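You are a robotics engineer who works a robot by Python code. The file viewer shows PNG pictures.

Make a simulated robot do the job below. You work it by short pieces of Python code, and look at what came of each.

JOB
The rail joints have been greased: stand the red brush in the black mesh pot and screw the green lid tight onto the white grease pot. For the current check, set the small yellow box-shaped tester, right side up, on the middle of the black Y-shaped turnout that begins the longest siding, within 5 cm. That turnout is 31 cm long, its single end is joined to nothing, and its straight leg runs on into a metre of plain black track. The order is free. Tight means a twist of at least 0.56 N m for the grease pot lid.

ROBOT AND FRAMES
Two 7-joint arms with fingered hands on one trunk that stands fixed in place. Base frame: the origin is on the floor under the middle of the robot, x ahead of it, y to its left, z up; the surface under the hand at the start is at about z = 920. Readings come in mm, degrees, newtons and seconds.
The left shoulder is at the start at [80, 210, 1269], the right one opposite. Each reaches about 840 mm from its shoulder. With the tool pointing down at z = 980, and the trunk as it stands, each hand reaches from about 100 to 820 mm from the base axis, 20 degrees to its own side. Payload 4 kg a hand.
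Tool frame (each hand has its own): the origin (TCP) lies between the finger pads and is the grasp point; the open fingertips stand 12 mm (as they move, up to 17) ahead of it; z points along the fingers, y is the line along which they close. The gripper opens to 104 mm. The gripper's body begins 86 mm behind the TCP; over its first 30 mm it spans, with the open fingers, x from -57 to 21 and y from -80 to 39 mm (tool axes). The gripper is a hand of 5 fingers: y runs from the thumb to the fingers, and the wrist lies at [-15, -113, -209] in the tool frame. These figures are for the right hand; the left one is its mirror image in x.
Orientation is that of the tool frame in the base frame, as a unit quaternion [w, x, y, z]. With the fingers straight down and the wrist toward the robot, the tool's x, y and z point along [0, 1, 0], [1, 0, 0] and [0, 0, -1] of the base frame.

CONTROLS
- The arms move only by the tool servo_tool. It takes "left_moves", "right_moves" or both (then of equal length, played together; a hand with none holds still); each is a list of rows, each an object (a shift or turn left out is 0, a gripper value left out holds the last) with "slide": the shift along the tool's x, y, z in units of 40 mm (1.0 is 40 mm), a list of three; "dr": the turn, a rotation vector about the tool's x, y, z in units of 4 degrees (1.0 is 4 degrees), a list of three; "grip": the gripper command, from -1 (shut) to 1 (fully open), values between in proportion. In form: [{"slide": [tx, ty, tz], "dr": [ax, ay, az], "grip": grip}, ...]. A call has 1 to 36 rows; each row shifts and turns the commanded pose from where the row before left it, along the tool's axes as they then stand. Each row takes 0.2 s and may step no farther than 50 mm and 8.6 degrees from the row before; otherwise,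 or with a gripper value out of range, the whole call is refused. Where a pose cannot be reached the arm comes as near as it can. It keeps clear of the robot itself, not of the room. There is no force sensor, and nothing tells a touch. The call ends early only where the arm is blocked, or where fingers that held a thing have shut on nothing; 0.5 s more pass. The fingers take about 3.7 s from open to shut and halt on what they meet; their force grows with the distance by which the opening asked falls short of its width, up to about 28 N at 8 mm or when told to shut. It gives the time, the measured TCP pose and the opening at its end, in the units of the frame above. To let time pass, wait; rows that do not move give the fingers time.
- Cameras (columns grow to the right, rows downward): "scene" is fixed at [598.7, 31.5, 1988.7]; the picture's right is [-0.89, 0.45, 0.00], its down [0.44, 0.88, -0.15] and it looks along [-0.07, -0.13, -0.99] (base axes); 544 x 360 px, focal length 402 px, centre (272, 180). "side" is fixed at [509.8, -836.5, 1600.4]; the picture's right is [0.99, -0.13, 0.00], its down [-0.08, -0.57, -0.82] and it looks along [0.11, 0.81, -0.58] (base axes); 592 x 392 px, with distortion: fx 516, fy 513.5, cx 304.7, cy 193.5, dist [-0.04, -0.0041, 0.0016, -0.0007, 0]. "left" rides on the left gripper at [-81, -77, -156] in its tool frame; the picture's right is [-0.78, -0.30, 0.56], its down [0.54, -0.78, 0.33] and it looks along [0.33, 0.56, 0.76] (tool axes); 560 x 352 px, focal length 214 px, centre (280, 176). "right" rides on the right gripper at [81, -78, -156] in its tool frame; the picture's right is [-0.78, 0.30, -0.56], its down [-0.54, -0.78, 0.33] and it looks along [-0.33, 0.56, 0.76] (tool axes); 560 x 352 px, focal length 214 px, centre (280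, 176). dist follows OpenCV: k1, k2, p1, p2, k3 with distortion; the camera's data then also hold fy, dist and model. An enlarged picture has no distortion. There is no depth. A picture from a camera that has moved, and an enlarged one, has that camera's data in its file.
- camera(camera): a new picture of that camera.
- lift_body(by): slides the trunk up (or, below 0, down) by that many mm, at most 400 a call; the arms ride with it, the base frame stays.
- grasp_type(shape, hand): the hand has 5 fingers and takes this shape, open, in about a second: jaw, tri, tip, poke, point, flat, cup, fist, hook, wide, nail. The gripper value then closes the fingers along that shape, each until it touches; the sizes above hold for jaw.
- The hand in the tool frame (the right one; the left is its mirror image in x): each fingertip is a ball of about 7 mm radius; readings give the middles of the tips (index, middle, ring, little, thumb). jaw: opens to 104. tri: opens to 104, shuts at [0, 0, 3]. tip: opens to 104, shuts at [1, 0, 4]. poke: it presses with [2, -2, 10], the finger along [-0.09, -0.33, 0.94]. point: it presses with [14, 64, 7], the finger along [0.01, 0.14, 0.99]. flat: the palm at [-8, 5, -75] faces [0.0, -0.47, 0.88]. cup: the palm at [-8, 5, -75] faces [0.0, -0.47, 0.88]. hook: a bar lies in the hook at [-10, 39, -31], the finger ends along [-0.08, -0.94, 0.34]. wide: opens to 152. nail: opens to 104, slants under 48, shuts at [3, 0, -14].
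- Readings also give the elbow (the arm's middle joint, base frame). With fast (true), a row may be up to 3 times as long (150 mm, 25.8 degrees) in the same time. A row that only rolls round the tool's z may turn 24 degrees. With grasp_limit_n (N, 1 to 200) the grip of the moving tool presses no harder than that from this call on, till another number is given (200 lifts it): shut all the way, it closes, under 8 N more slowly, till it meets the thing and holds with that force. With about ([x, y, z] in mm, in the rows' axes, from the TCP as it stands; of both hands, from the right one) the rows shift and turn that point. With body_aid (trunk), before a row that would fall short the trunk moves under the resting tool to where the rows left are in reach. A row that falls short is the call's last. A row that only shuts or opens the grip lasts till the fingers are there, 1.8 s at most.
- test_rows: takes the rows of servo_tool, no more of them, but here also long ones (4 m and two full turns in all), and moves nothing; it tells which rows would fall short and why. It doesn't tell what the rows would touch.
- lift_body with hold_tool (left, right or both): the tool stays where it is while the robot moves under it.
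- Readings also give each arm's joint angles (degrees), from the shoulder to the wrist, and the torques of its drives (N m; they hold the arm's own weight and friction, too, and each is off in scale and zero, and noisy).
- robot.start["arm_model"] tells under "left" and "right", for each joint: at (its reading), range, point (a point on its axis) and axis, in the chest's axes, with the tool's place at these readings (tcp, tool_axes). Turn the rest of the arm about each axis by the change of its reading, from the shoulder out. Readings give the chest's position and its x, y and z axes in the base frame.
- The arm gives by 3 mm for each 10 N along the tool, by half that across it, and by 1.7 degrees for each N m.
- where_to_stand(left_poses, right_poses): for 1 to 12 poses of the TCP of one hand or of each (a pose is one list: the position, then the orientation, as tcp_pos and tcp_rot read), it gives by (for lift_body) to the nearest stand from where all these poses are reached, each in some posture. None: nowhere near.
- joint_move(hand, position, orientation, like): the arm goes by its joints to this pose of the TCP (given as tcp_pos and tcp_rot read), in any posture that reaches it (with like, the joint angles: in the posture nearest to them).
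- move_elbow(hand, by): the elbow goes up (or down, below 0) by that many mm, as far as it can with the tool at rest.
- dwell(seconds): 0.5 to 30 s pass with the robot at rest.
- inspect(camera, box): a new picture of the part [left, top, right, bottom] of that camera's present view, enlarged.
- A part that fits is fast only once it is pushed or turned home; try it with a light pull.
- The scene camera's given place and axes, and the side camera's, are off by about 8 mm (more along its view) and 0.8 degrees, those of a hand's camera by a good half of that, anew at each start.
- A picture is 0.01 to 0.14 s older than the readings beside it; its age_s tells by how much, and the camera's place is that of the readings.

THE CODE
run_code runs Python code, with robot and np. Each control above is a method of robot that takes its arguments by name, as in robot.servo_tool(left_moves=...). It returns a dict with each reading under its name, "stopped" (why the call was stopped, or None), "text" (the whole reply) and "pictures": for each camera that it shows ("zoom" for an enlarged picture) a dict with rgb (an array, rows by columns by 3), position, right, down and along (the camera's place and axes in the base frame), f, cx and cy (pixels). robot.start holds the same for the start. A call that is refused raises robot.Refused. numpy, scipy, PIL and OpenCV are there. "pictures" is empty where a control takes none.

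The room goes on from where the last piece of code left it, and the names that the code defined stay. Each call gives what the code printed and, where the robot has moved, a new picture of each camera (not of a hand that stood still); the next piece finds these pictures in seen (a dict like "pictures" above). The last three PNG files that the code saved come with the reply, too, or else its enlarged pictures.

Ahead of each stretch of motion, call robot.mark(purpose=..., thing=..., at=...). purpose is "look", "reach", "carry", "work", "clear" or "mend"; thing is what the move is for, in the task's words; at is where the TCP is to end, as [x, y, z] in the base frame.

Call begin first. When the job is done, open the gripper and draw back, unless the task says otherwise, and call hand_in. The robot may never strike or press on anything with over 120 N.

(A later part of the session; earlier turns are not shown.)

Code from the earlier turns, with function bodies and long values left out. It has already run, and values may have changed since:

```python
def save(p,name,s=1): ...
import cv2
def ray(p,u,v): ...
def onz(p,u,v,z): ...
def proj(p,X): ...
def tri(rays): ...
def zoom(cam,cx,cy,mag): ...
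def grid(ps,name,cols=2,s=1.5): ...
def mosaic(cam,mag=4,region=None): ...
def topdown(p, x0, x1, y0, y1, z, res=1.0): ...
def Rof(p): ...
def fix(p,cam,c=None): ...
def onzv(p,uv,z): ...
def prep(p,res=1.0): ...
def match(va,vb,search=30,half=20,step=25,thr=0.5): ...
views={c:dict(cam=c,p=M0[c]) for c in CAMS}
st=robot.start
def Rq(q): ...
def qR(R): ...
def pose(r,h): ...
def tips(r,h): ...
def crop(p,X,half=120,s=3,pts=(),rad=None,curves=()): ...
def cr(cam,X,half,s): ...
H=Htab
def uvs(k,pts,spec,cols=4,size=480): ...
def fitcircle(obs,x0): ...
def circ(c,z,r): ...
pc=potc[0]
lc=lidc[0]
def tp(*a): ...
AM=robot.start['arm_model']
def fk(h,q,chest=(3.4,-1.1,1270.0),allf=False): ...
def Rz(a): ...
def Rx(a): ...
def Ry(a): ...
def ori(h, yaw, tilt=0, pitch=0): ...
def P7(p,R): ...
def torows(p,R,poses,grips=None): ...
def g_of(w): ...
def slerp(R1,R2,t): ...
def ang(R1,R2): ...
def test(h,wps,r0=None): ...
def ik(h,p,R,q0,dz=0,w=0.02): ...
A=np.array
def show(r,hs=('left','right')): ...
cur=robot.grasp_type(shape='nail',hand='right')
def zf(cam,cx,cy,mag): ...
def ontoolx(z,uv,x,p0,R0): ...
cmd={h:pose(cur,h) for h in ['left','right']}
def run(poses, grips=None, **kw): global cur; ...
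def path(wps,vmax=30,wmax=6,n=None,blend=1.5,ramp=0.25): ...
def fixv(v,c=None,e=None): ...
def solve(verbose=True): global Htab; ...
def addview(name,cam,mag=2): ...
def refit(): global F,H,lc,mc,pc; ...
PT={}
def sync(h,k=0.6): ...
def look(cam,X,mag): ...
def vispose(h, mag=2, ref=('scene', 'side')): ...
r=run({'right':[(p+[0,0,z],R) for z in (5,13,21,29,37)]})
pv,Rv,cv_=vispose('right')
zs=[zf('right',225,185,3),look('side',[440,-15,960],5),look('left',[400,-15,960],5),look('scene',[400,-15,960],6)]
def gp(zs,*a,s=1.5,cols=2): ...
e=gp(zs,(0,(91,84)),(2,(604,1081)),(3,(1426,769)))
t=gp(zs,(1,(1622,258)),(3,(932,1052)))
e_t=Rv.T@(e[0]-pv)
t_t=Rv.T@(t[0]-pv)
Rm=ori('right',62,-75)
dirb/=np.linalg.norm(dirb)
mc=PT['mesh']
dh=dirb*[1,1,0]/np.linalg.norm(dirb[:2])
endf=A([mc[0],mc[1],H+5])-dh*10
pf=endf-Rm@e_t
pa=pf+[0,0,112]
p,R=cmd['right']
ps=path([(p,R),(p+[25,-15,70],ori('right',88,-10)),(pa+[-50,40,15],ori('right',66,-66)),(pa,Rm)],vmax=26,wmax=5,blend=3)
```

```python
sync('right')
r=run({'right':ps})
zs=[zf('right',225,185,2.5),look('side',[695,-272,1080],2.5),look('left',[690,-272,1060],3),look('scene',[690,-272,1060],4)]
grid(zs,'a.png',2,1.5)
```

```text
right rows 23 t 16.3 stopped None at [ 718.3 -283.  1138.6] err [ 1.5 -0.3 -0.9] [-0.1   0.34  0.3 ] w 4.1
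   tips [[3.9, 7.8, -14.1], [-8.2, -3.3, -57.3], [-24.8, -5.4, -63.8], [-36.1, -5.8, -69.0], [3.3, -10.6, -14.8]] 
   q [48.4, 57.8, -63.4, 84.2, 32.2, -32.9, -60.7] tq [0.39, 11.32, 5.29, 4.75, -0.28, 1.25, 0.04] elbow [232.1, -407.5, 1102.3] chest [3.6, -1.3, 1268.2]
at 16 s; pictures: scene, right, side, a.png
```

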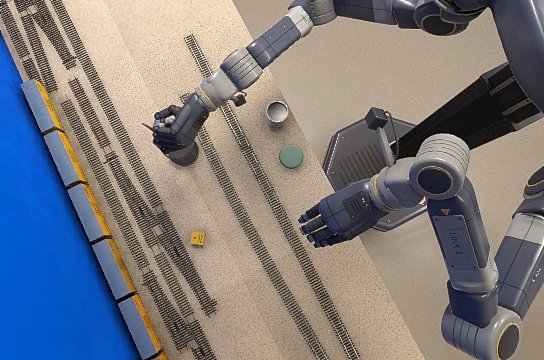

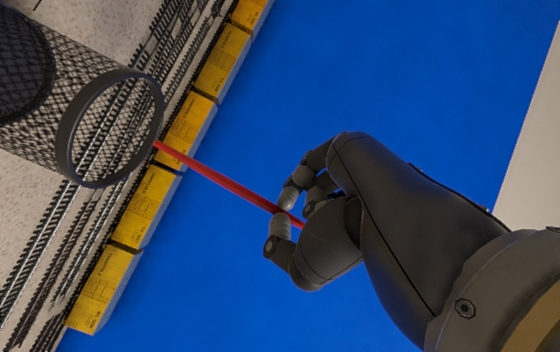

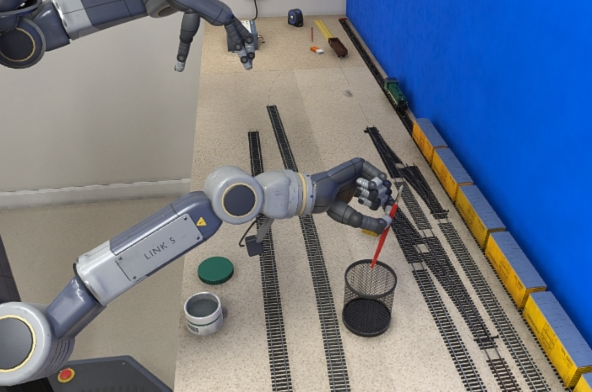

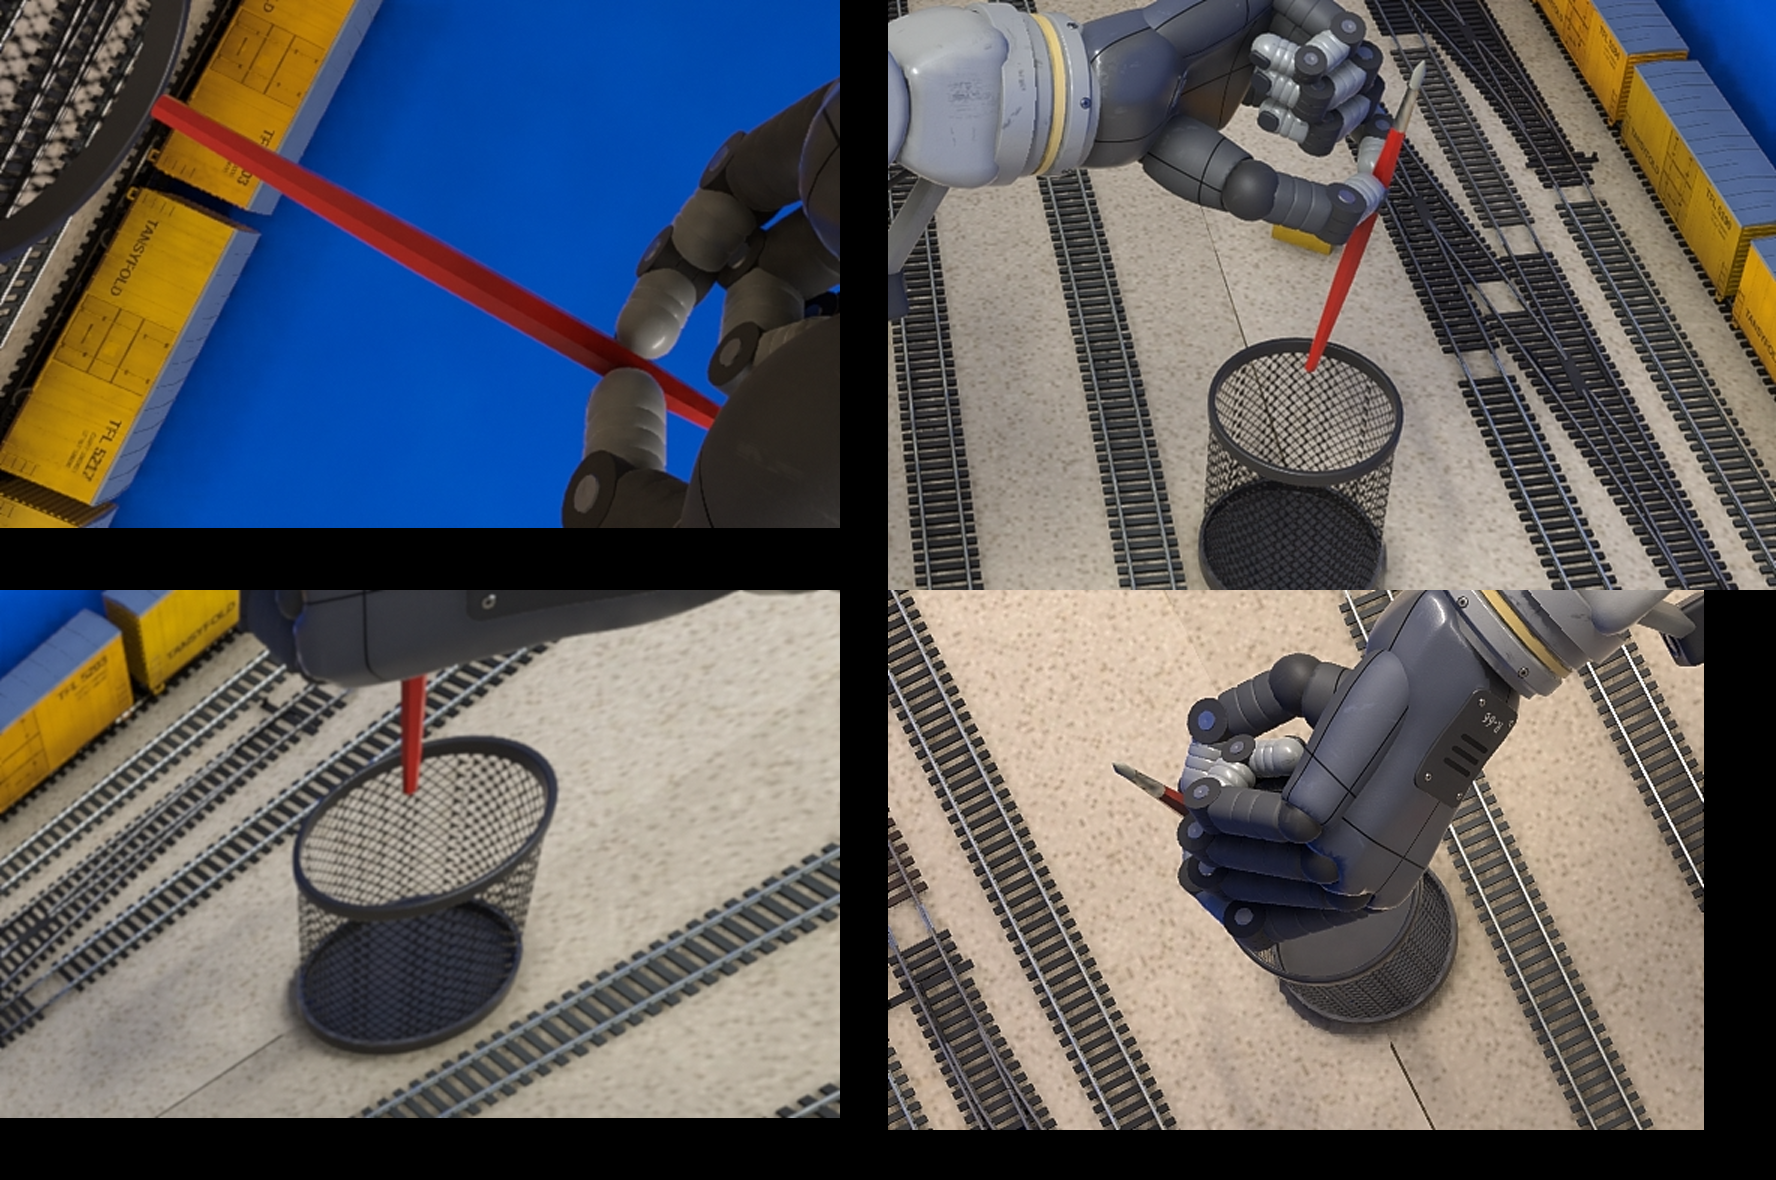

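```python
e=gp(zs,(0,(158,107)),(1,(1310,369)),(2,(410,792))); t=gp(zs,(1,(1424,60)),(3,(1114,765))); ip=gp(zs,(1,(1343,207)),(3,(1206,720)))
print(e,t,ip)
p,R=pose(cur,'right')
for n,a,b in [('thumb IP',(1343,207),(1206,720)),('thumb MCP',(1248,190),(1297,680)),('little PIP',(1350,28),(1200,792)),('little DIP',(1310,60),(1238,747))]:
    x=gp(zs,(1,a),(3,b)); print(n,np.round(R.T@(x[0]-p),1),x[1])
sync('right');p,R=cmd['right']
dz=H+8-e[0][2]; print(dz,'thumb knuckle bottom then',ip[0][2]+dz-18)
ps=path([(p,R),(p+[-3,1,dz],R)],vmax=16)
print(test('right',ps))
if ip[0][2]+dz-18>1020.5:
    r=run({'right':ps})
    zs=[zf('right',270,205,2.5),look('side',[695,-272,1000],3),look('left',[690,-272,1000],3),look('scene',[690,-272,1020],4)]
    grid(zs,'a.png',2,1.5)
```

```text
(array([ 690.56017402, -270.08194622, 1036.21991291]), [0.5112083478401772, 0.6996614203105629, 1.1073725252562359]) (array([ 717.15210955, -282.22357479, 1198.67695306]), [0.33011182842438364, 0.33011182842443215]) (array([ 687.5104809 , -302.41105469, 1149.44401491]), [0.7988007156348786, 0.7988007156347109])
thumb IP [ -5.5 -31.5 -20.4] [0.7988007156348786, 0.7988007156347109]
thumb MCP [ -4.5 -44.3 -54.7] [0.6539342049934207, 0.6539342049934893]
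little PIP [-51.2   9.  -46.1] [0.2030812059795282, 0.20308120597942952]
little DIP [-42.9  -8.3 -54.5] [0.13721802522648893, 0.13721802522682838]
-106.73270261002529 thumb knuckle bottom then 1024.711312299402
every row is in reach
right rows 9 t 18.4 stopped None at [ 715.8 -279.3 1031.9] err [ 1.1  2.6 -0.3] [-0.04  0.14  0.12] w 4.1
   tips [[3.9, 7.8, -14.1], [-8.2, -3.3, -57.3], [-24.8, -5.4, -63.8], [-36.1, -5.8, -69.0], [3.3, -10.6, -14.8]] 
   q [49.4, 45.8, -67.6, 77.3, 25.3, -19.4, -64.1] tq [0.63, 10.92, 4.69, 5.75, -0.13, 1.19, 0.04] elbow [205.0, -381.2, 1056.5] chest [3.5, -1.3, 1268.2]
at 18 s; pictures: scene, right, side, a.png
```

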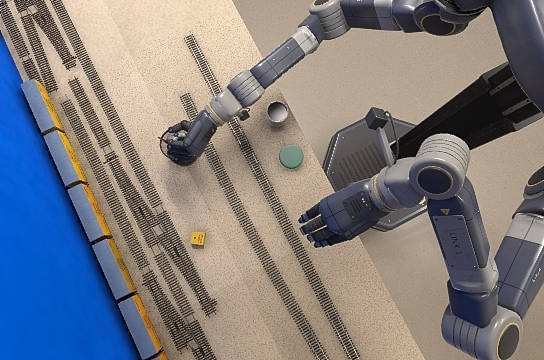

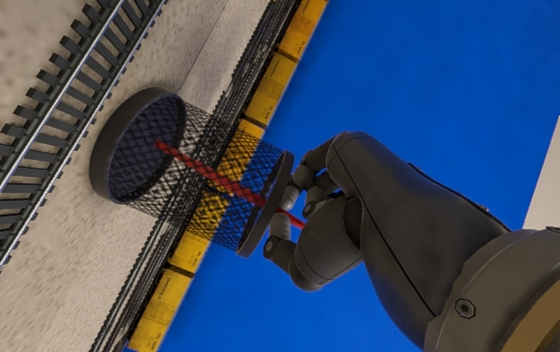

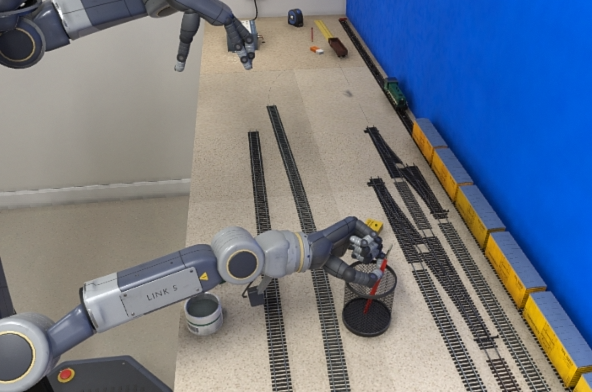

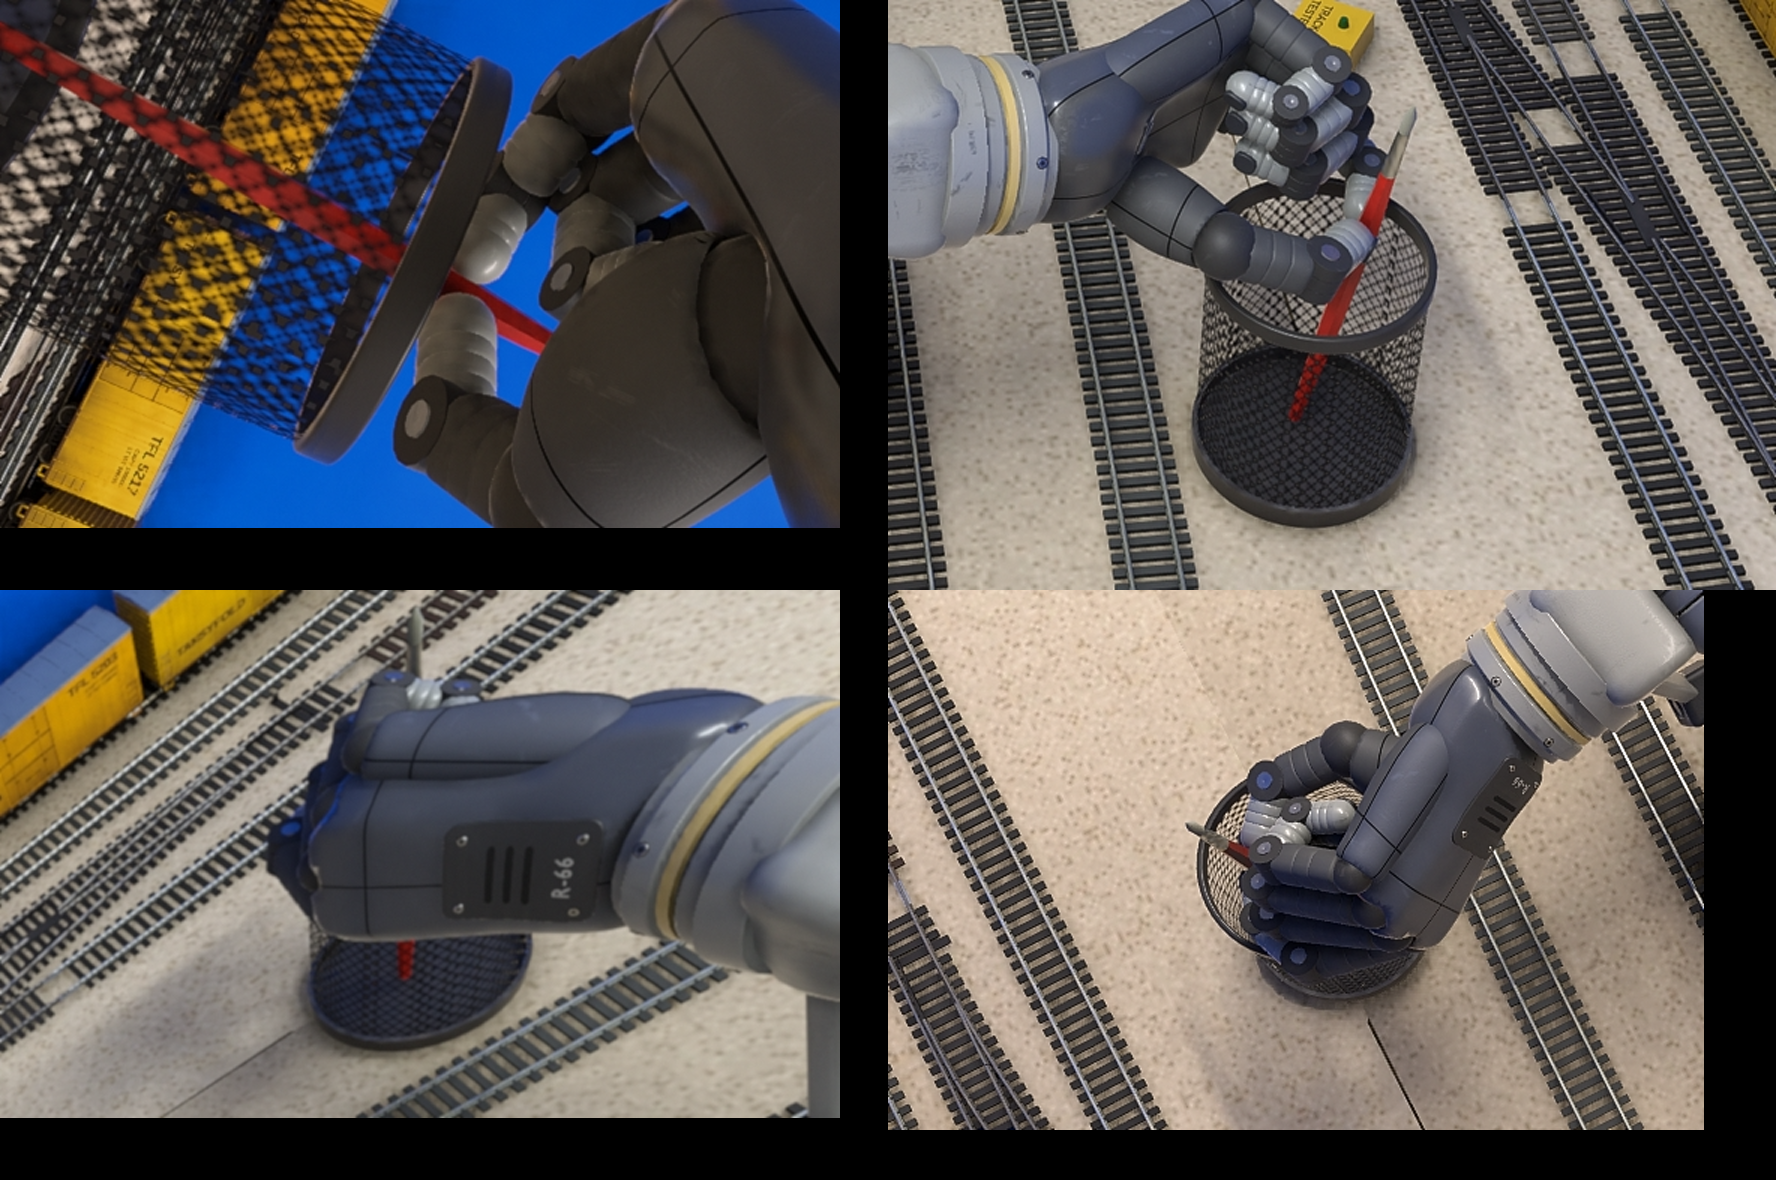

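```python
robot.mark(purpose='clear',thing='red brush',at=[660,-255,1075])
r=run({'right':[cmd['right']]},{'right':g_of(26)})
zs=[zf('right',270,205,2.5),look('side',[695,-272,1000],3),look('left',[690,-272,1000],3),look('scene',[690,-272,1020],4)]
grid(zs,'a.png',2,1.5)
```

```text
right rows 1 t 19.9 stopped None at [ 716.  -279.7 1032.2] err [ 1.3  2.2 -0. ] [-0.04  0.14  0.12] w 26.0
   tips [[1.8, 19.5, -13.5], [-8.4, -3.8, -47.4], [-25.2, -6.1, -56.2], [-37.1, -7.5, -63.3], [2.2, -20.9, -14.6]] 
   q [49.4, 45.9, -67.6, 77.2, 25.3, -19.4, -64.1] tq [0.05, 10.99, 4.43, 5.3, -0.06, 1.22, 0.09] elbow [198.9, -381.8, 1054.7] chest [3.4, -1.3, 1268.2]
at 20 s; pictures: scene, right, side, a.png
```

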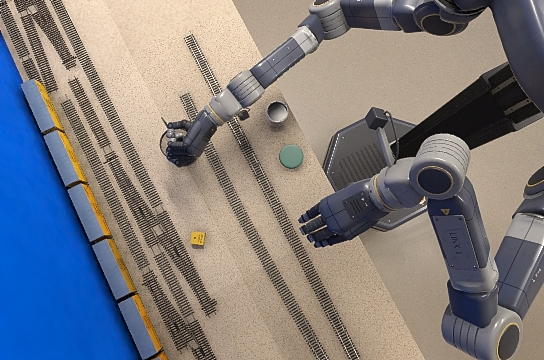

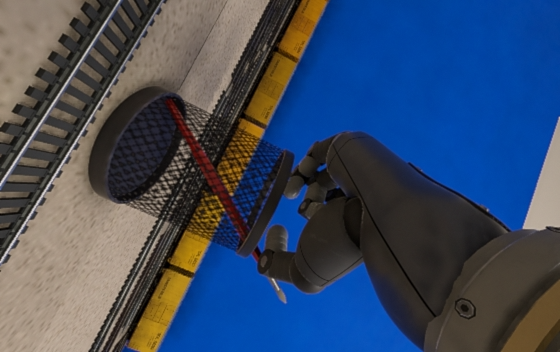

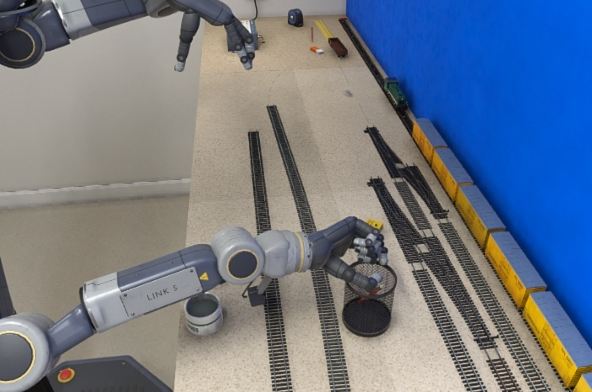

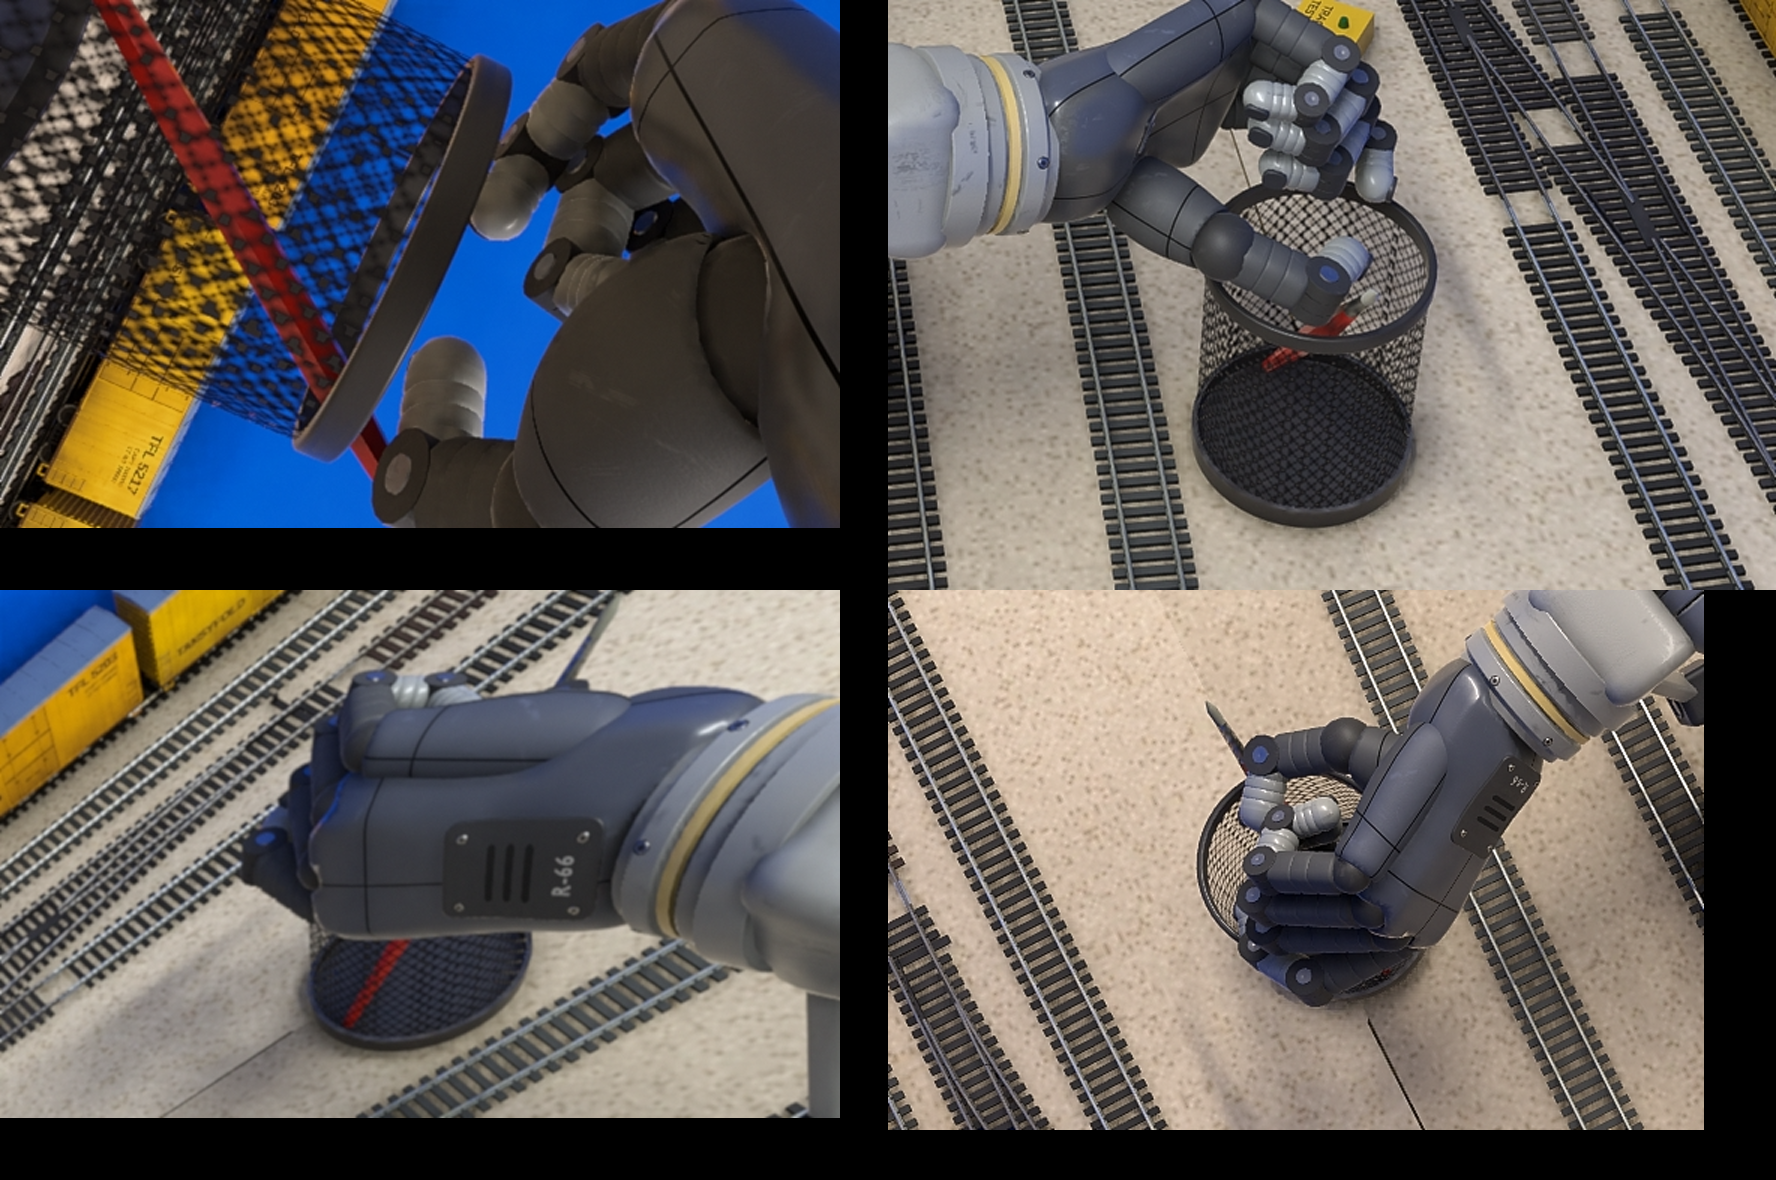

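```python
sync('right');p,R=cmd['right']
def tolid(y0):
    return [(p,R),(p+[-35,20,45],R),(A([560,-195,1085.]),ori('right',115,-30)),(A([lc[0]+8,lc[1]-5,1015.]),ori('right',y0-8)),(A([lc[0],lc[1],980.]),ori('right',y0))]
for y0 in [170,185,200,210]:
    w=path(tolid(y0),n=14,ramp=0)
    w+=[(A([lc[0],lc[1],932.]),ori('right',y0)),(A([lc[0],lc[1],1000.]),ori('right',y0)),(A([pc[0],pc[1],1000.]),ori('right',y0))]+[(A([pc[0],pc[1],968.]),ori('right',a)) for a in np.linspace(y0,-210,15)]+[(A([pc[0],pc[1],1020.]),ori('right',-210))]
    print(y0,len(w),test('right',w))
for d in [-50,-70,-90]:
    Rh=ori('left',d+90,92); ph=A([pc[0],pc[1],990.])
    print(d,np.round(Rh[:,2],2),test('left',path([cmd['left'],(ph-130*Rh[:,2]+[0,0,10],Rh)],n=12)+[(ph,Rh)]))
```

```text
170 33 right hand would fall short: row 29, 30, 31, 32, 33 (row 29: joint 6, 7 at its end (1 is at the shoulder); short by 2.0 mm and 12.0 degrees; another posture of the arm reaches the last pose; with body_aid the robot looks for a place from which the rows are in reach)
185 33 right hand would fall short: row 29, 30, 31, 32, 33 (row 29: joint 6, 7 at its end (1 is at the shoulder); short by 3.0 mm and 8.0 degrees; another posture of the arm reaches the last pose; with body_aid the robot looks for a place from which the rows are in reach)
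200 33 right hand would fall short: row 29, 30, 31, 32, 33 (row 29: joint 6, 7 at its end (1 is at the shoulder); short by 1.0 mm and 6.0 degrees; another posture of the arm reaches the last pose; with body_aid the robot looks for a place from which the rows are in reach)
210 33 right hand would fall short: row 29, 30, 31, 32, 33 (row 29: joint 6, 7 at its end (1 is at the shoulder); short by 1.0 mm and 3.0 degrees; another posture of the arm reaches the last pose; with body_aid the robot looks for a place from which the rows are in reach)
-50 [ 0.64 -0.77  0.03] left hand would fall short: row 11, 12, 13 (row 11: joint 7 at its end (1 is at the shoulder); short by 16.0 mm and 5.0 degrees; another posture of the arm reaches the last pose; with body_aid the robot looks for a place from which the rows are in reach)
-70 [ 0.34 -0.94  0.03] left hand would fall short: row 11, 12, 13 (row 11: joint 3, 7 at its end (1 is at the shoulder); short by 14.0 mm and 4.0 degrees; another posture of the arm reaches the last pose; with body_aid the robot looks for a place from which the rows are in reach)
-90 [ 0.   -1.    0.03] every row is in reach
at 20 s; pictures: scene, side
```

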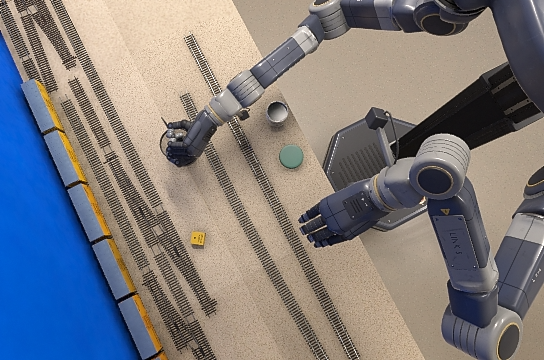

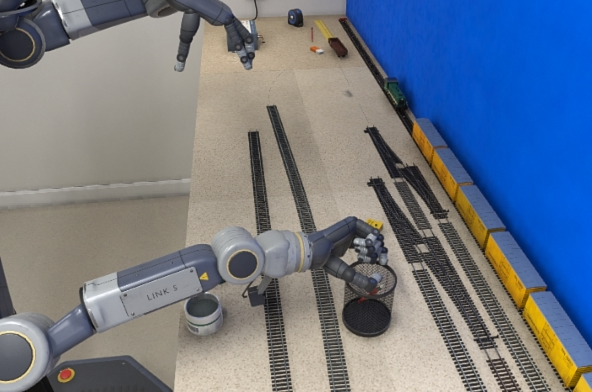

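```python
def rod(a,t): return cv2.Rodrigues(np.array(a,float)/np.linalg.norm(a)*t)[0]
def sub1(a,u,v):
    u=u-a*(a@u);v=v-a*(a@v); return np.arctan2(a@np.cross(u,v),u@v)
def three(a1,a2,a3,R):
    # R=rod(a1,t1)rod(a2,t2)rod(a3,t3)
    v=R@a3; c=a1@a2
    al=(c*(a2@a3)-a1@v)/(c*c-1); be=(c*(a1@v)-a2@a3)/(c*c-1); n=np.cross(a1,a2)
    g2=max(0,(1-al*al-be*be-2*al*be*c)/(n@n)); out=[]
    for s in(1,-1):
        z=al*a1+be*a2+s*np.sqrt(g2)*n
        t2=sub1(a2,a3,z);t1=sub1(a1,z,v); R3=(rod(a1,t1)@rod(a2,t2)).T@R
        out.append(np.degrees([t1,t2,sub1(a3,a2,R3@a2)]))
    return out
def wrap(a): return (a+180)%360-180
def iks(h,p,R,sw,dz=0):
    m=AM[h];ax=A(m['axis']);ax=ax/np.linalg.norm(ax,axis=1)[:,None];pt=A(m['point']);at=A(m['at'])
    C=A(st['chest axes']).T; p=C.T@(p-A([3.4,-1.1,1270+dz]));R=C.T@R
    T0=A(m['tool_axes']).T; S_=pt[1];W0=pt[5]; W=p+R@T0.T@(W0-A(m['tcp']))
    L=np.linalg.norm(W-S_); qs=np.linspace(2,147,30)
    if not hasattr(iks,h): setattr(iks,h,A([np.linalg.norm(pt[3]+rod(ax[3],np.radians(q-at[3]))@(W0-pt[3])-S_) for q in qs]))
    Ls=getattr(iks,h)
    if L>Ls[0] or L<Ls[-1]: return []
    q4=np.interp(-L,-Ls,qs);R4=rod(ax[3],np.radians(q4-at[3]));W1=pt[3]+R4@(W0-pt[3])
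    def fr(a,b):
        a=a/np.linalg.norm(a);b=b-a*(a@b);b/=np.linalg.norm(b);return np.stack([a,b,np.cross(a,b)],1)
    u=(W-S_)/L; e=rod(u,np.radians(sw)*(1 if h=='left' else -1))@A([0,0,-1.])
    Rs=fr(u,e)@fr(W1-S_,pt[3]-S_).T; out=[]
    for a in three(*ax[:3],Rs):
        for b in three(*ax[4:],(Rs@R4).T@R@T0.T):
            q=wrap(at+np.r_[a,q4-at[3],b]); rg=A(m['range'])
            mg=np.minimum(q-rg[:,0],rg[:,1]-q)
            if mg[:4].min()>0: out.append((q,mg.min(),C@(S_+Rs@(pt[3]-S_))+[3.4,-1.1,1270+dz]))
    return out
np.set_printoptions(suppress=True,linewidth=200)
for yaw in range(210,-230,-30):
    s=''
    for sw in [0,40,80,120]:
        o=[x for x in iks('right',A([pc[0],pc[1],968.]),ori('right',yaw),sw) if x[0][5]<0]
        s+=' | '+(str(np.round(o[0][0][4:]).astype(int)) if o else '-')
    print(yaw,s)
for d in [-50,-70,-90,-110]:
    for sw in [20,50,80]:
        print(d,sw,[(np.round(x[0]).astype(int).tolist(),np.round(x[2]).tolist()) for x in iks('left',A([pc[0],pc[1],990.]),ori('left',d+90,92),sw) if x[0][5]<0])
```

```text
210  | [ -29 -147  134] | [  40 -145  178] | [  83 -123 -166] | [ 114  -99 -170]
180  | [  -4 -151  175] | [  59 -140 -150] | [  96 -117 -144] | [ 127  -96 -152]
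150  | [  22 -147 -145] | [  73 -130 -122] | [ 106 -107 -122] | [ 138  -88 -134]
120  | [  38 -139 -113] | [  80 -117  -97] | [111 -93 -99] | [ 145  -73 -115]
90  | [  45 -128  -87] | [  80 -103  -73] | [109 -75 -75] | [147 -53 -93]
60  | [  42 -115  -64] | [ 71 -89 -46] | [ 96 -59 -43] | [135 -30 -62]
30  | [  30 -103  -40] | [ 52 -80 -15] | [ 67 -51   4] | [ 71 -19  25]
0  | [  8 -93 -10] | [ 26 -83  23] | [ 37 -64  54] | [ 35 -43  89]
-30  | [-18 -97  24] | [   7 -100   59] | [ 30 -89  92] | [ 44 -68 120]
-60  | [ -37 -110   52] | [   1 -121   87] | [  38 -109  122] | [ 63 -83 143]
-90  | [ -46 -125   76] | [   6 -136  114] | [  53 -120  148] | [ 82 -92 160]
-120  | [ -43 -138  101] | [  20 -144  144] | [  69 -124  172] | [ 99 -97 175]
-150  | [ -29 -147  134] | [  40 -145  178] | [  83 -123 -166] | [ 114  -99 -170]
-180  | [  -4 -151  175] | [  59 -140 -150] | [  96 -117 -144] | [ 127  -96 -152]
-210  | [  22 -147 -145] | [  73 -130 -122] | [ 106 -107 -122] | [ 138  -88 -134]
-50 20 [([-47, 25, -40, 62, -79, -69, -169], [165.0, 137.0, 991.0])]
-50 50 [([-32, 38, -79, 62, -55, -84, -163], [244.0, 130.0, 1031.0])]
-50 80 [([-33, 53, -104, 62, -29, -94, -152], [296.0, 95.0, 1095.0])]
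-70 20 [([-20, 18, -56, 73, -85, -41, -167], [162.0, 198.0, 981.0])]
-70 50 [([-8, 35, -91, 73, -65, -58, -161], [253.0, 205.0, 1024.0])]
-70 80 [([-13, 52, -111, 73, -45, -72, -150], [320.0, 172.0, 1093.0])]
-90 20 [([-4, 17, -58, 74, -126, -10, -127], [161.0, 222.0, 981.0])]
-90 50 [([7, 35, -92, 74, -87, -27, -143], [248.0, 250.0, 1024.0])]
-90 80 [([1, 52, -112, 74, -68, -45, -137], [322.0, 234.0, 1093.0])]
-110 20 [([-8, 23, -43, 65, 124, -28, -18], [185.0, 208.0, 989.0])]
-110 50 [([7, 37, -81, 65, -179, -20, -53], [256.0, 250.0, 1030.0])]
-110 80 [([5, 53, -106, 65, -122, -29, -87], [321.0, 251.0, 1095.0])]
at 20 s; pictures: none, as the robot has not moved
```

```python
y0=200
w=path(tolid(y0),n=8,ramp=0)
w+=[(A([lc[0],lc[1],932.]),ori('right',y0)),(A([pc[0],pc[1],1000.]),ori('right',y0))]+[(A([pc[0],pc[1],968.]),ori('right',a)) for a in list(np.linspace(y0,-60,12))+list(range(-70,-205,-10))]
print(len(w),test('right',w))
ps=path(tolid(y0),vmax=30,wmax=7,blend=3,ramp=0.15)
print(len(ps),test('right',ps))
for a,b in ps[::2]: print(np.round(a),np.round(a+b@[81,-78,-156]),np.round(a+b@[-15,-113,-209]))
for sw in [80,95,110,125]:
    print(sw,[(np.round(x[0]).astype(int).tolist(),np.round(x[2]).tolist()) for x in iks('right',A([lc[0],lc[1],980.]),ori('right',y0),sw) if x[0][5]<0])
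```

```text
36 right hand would fall short: row 29, 30, 31, 32, 33, 34, 35, 36 (row 29: joint 6, 7 at its end (1 is at the shoulder); short by 3.0 mm and 12.0 degrees; another posture of the arm reaches the last pose; with body_aid the robot looks for a place from which the rows are in reach)
28 every row is in reach
[ 713. -279. 1035.] [ 525. -269.  998.] [ 486. -287. 1105.]
[ 697. -270. 1056.] [ 509. -259. 1019.] [ 469. -278. 1126.]
[ 663. -251. 1077.] [ 472. -266. 1064.] [ 449. -289. 1174.]
[ 637. -237. 1080.] [ 452. -286. 1098.] [ 452. -311. 1211.]
[ 612. -223. 1082.] [ 444. -304. 1129.] [ 468. -328. 1239.]
[ 588. -210. 1083.] [ 447. -319. 1156.] [ 491. -337. 1260.]
[ 564. -197. 1080.] [ 458. -328. 1174.] [ 519. -332. 1271.]
[ 541. -185. 1073.] [ 475. -328. 1183.] [ 543. -312. 1274.]
[ 522. -175. 1061.] [ 493. -318. 1186.] [ 560. -280. 1271.]
[ 503. -164. 1049.] [ 511. -299. 1186.] [ 570. -240. 1265.]
[ 484. -154. 1037.] [ 526. -271. 1184.] [ 573. -193. 1254.]
[ 464. -144. 1025.] [ 537. -235. 1178.] [ 568. -143. 1239.]
[ 448. -135. 1007.] [ 541. -198. 1163.] [ 553.  -97. 1217.]
[ 441. -130.  983.] [ 541. -181. 1139.] [ 542.  -79. 1192.]
80 [([17, 77, -87, 64, 95, -120, -148], [354.0, -312.0, 1199.0])]
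95 [([16, 84, -99, 64, 107, -112, -149], [362.0, -312.0, 1245.0])]
110 [([14, 92, -112, 64, 119, -104, -153], [366.0, -300.0, 1289.0])]
125 [([10, 99, -125, 64, 131, -98, -157], [367.0, -278.0, 1329.0])]
at 20 s; pictures: scene, side
```

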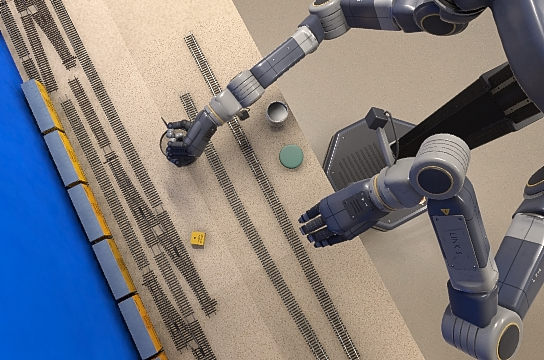

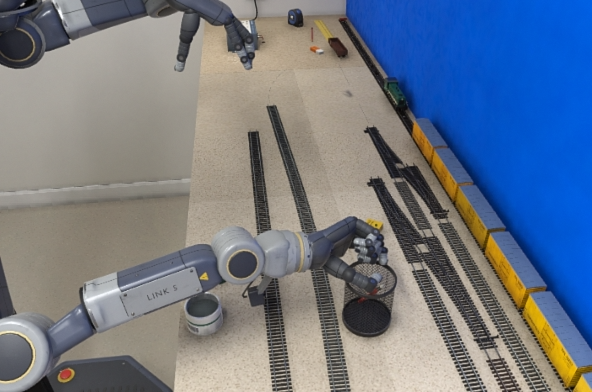

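```python
robot.mark(purpose='clear',thing='red brush',at=[650,-245,1082])
ps=path([(p,R),(p+[-25,15,35],R),(A([650,-245,1082.]),ori('right',70,-68))],vmax=22,blend=2)
r=run({'right':ps})
if r['stopped'] is None:
    robot.mark(purpose='reach',thing='green lid',at=[440,-130,934])
    cur=robot.grasp_type(shape='tri',hand='right'); print(cur['right_fingertips'])
    sync('right')
    ps=path([cmd['right'],(A([560,-195,1080.]),ori('right',120,-30)),(A([lc[0]+8,lc[1]-5,1010.]),ori('right',y0-8)),(A([lc[0],lc[1],972.]),ori('right',y0))],vmax=30,wmax=7,blend=3,ramp=0.15)
    tt=test('right',ps);print(len(ps),tt)
    if tt.startswith('every'):
        r=run({'right':ps},{'right':g_of(80)},grasp_limit_n=200)
```

```text
right rows 6 t 21.6 stopped None at [ 649.5 -246.1 1082.4] err [-0.5 -1.1  0.4] [-0.04 -0.31  0.  ] w 26.2
   tips [[1.8, 19.5, -13.5], [-8.9, -4.0, -47.5], [-24.8, -7.0, -56.5], [-36.0, -8.2, -62.3], [2.2, -20.9, -14.6]] 
   q [60.2, 51.9, -74.6, 96.2, 41.4, -33.4, -65.8] tq [-0.53, 10.09, 5.26, 4.62, 0.03, 1.17, 0.11] elbow [181.9, -421.3, 1081.1] chest [3.3, -1.4, 1268.0]
[[9.0, 57.8, 2.8], [-9.3, 53.1, 3.8], [-24.8, -7.0, -56.5], [-36.0, -8.2, -62.3], [1.0, -57.3, 1.3]]
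25 every row is in reach
right rows 25 t 28.0 stopped None at [ 439.8 -129.2  972.3] err [0.1 0.8 0.3] [ 0.13  0.19 -0.21] w 78.6
   tips [[9.3, 46.6, 3.6], [-8.3, 48.0, 3.9], [-24.8, -7.0, -56.5], [-36.0, -8.2, -62.3], [-0.2, -48.7, 2.6]] 
   q [15.9, 86.1, -102.9, 64.8, 110.2, -109.0, -149.9] tq [-0.1, 12.97, 4.41, 0.77, 0.33, -0.84, 0.08] elbow [364.0, -311.8, 1251.6] chest [4.0, 0.1, 1268.0]
at 28 s; pictures: scene, right, side
```

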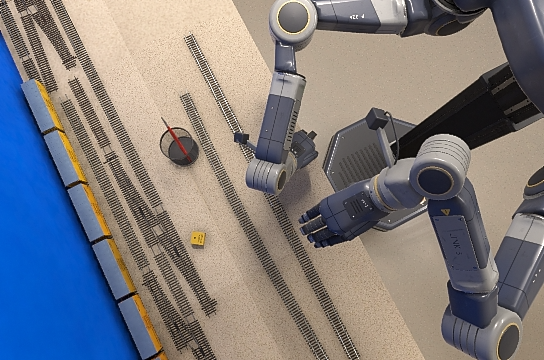

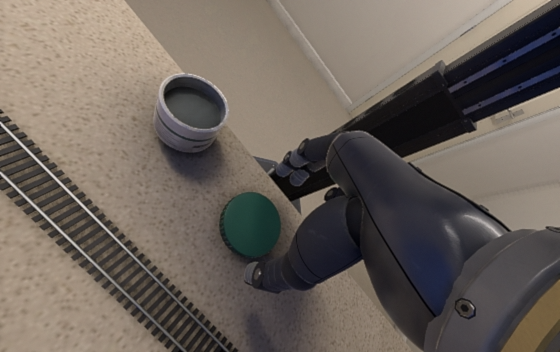

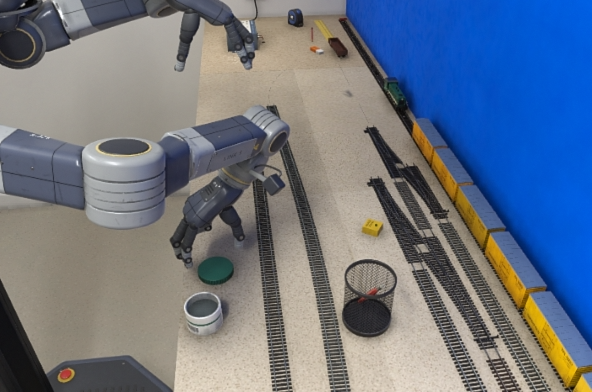

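```python
addview('r2','right'); solve(); refit()
v=fixv(views['r2']); tr=tips(cur,'right')
grid([crop(v,lc[:3],130,3,tr[[0,1,4]],7,curves=[circ(lc,lc[2],lc[3]),circ(lc,H,lc[3])]),crop(v,pc[:3]-[0,0,20],130,3,curves=[circ(pc,pc[2],pc[3]),circ(pc,H,pc[3])])],'a.png',2,1)
zs=[look('side',[440,-130,1000],4),look('left',[440,-130,1000],3),look('scene',[690,-280,1000],5),look('side',[690,-280,990],4)]
grid(zs,'b.png',2,1.5)
```

```text
scene [ 0.55  5.75  7.56 -0.18  0.93  0.22] [0.76 0.61 1.26 0.03 0.04 0.08]
side [ 0.57  4.51  7.22 -0.23 -0.15 -0.35] [1.03 0.51 1.22 0.01 0.07 0.05]
left [-1.22 -1.45  2.8  -0.01 -0.16 -0.53] [0.53 0.52 0.73 0.11 0.11 0.12]
right [ 2.58 -0.67  4.37 -0.14 -0.24 -0.22] [0.39 0.36 0.52 0.08 0.07 0.09]
H 921.52 0.78
left [-0.34 -0.11 -0.12  0.01 -0.07 -0.1 ]
right [ 0.07  0.11  0.62  0.01 -0.02 -0.06]
r1 [-0.6   0.29 -0.47 -0.01 -0.05  0.02]
r2 [-0.07 -0.15 -0.27 -0.07 -0.08  0.02]
[(('scene', 'side'), 110, 0.04), (('scene', 'left'), 136, 0.03), (('scene', 'right'), 150, 0.03), (('left', 'right'), 72, 0.03), (('side', 'right'), 66, 0.04), (('side', 'left'), 111, 0.05), (('scene', 'r1'), 137, 0.04), (('side', 'r1'), 252, 0.11), (('scene', 'r2'), 48, 0.06), (('side', 'r2'), 53, 0.05)]
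H 921.5233935141092 pot [ 423.2 -247.5  964.7   29.2] lid [ 439.6 -129.9  932.9   32.2]
bend [352.1 -15.5 925.2]
btip [517.2 -14.7 925.2]
mesh [ 689.7 -271.7 1017.6]
tester [754.  -47.  937.3]
target [815.   -7.6 925.8]
at 28 s; pictures: a.png, b.png
```

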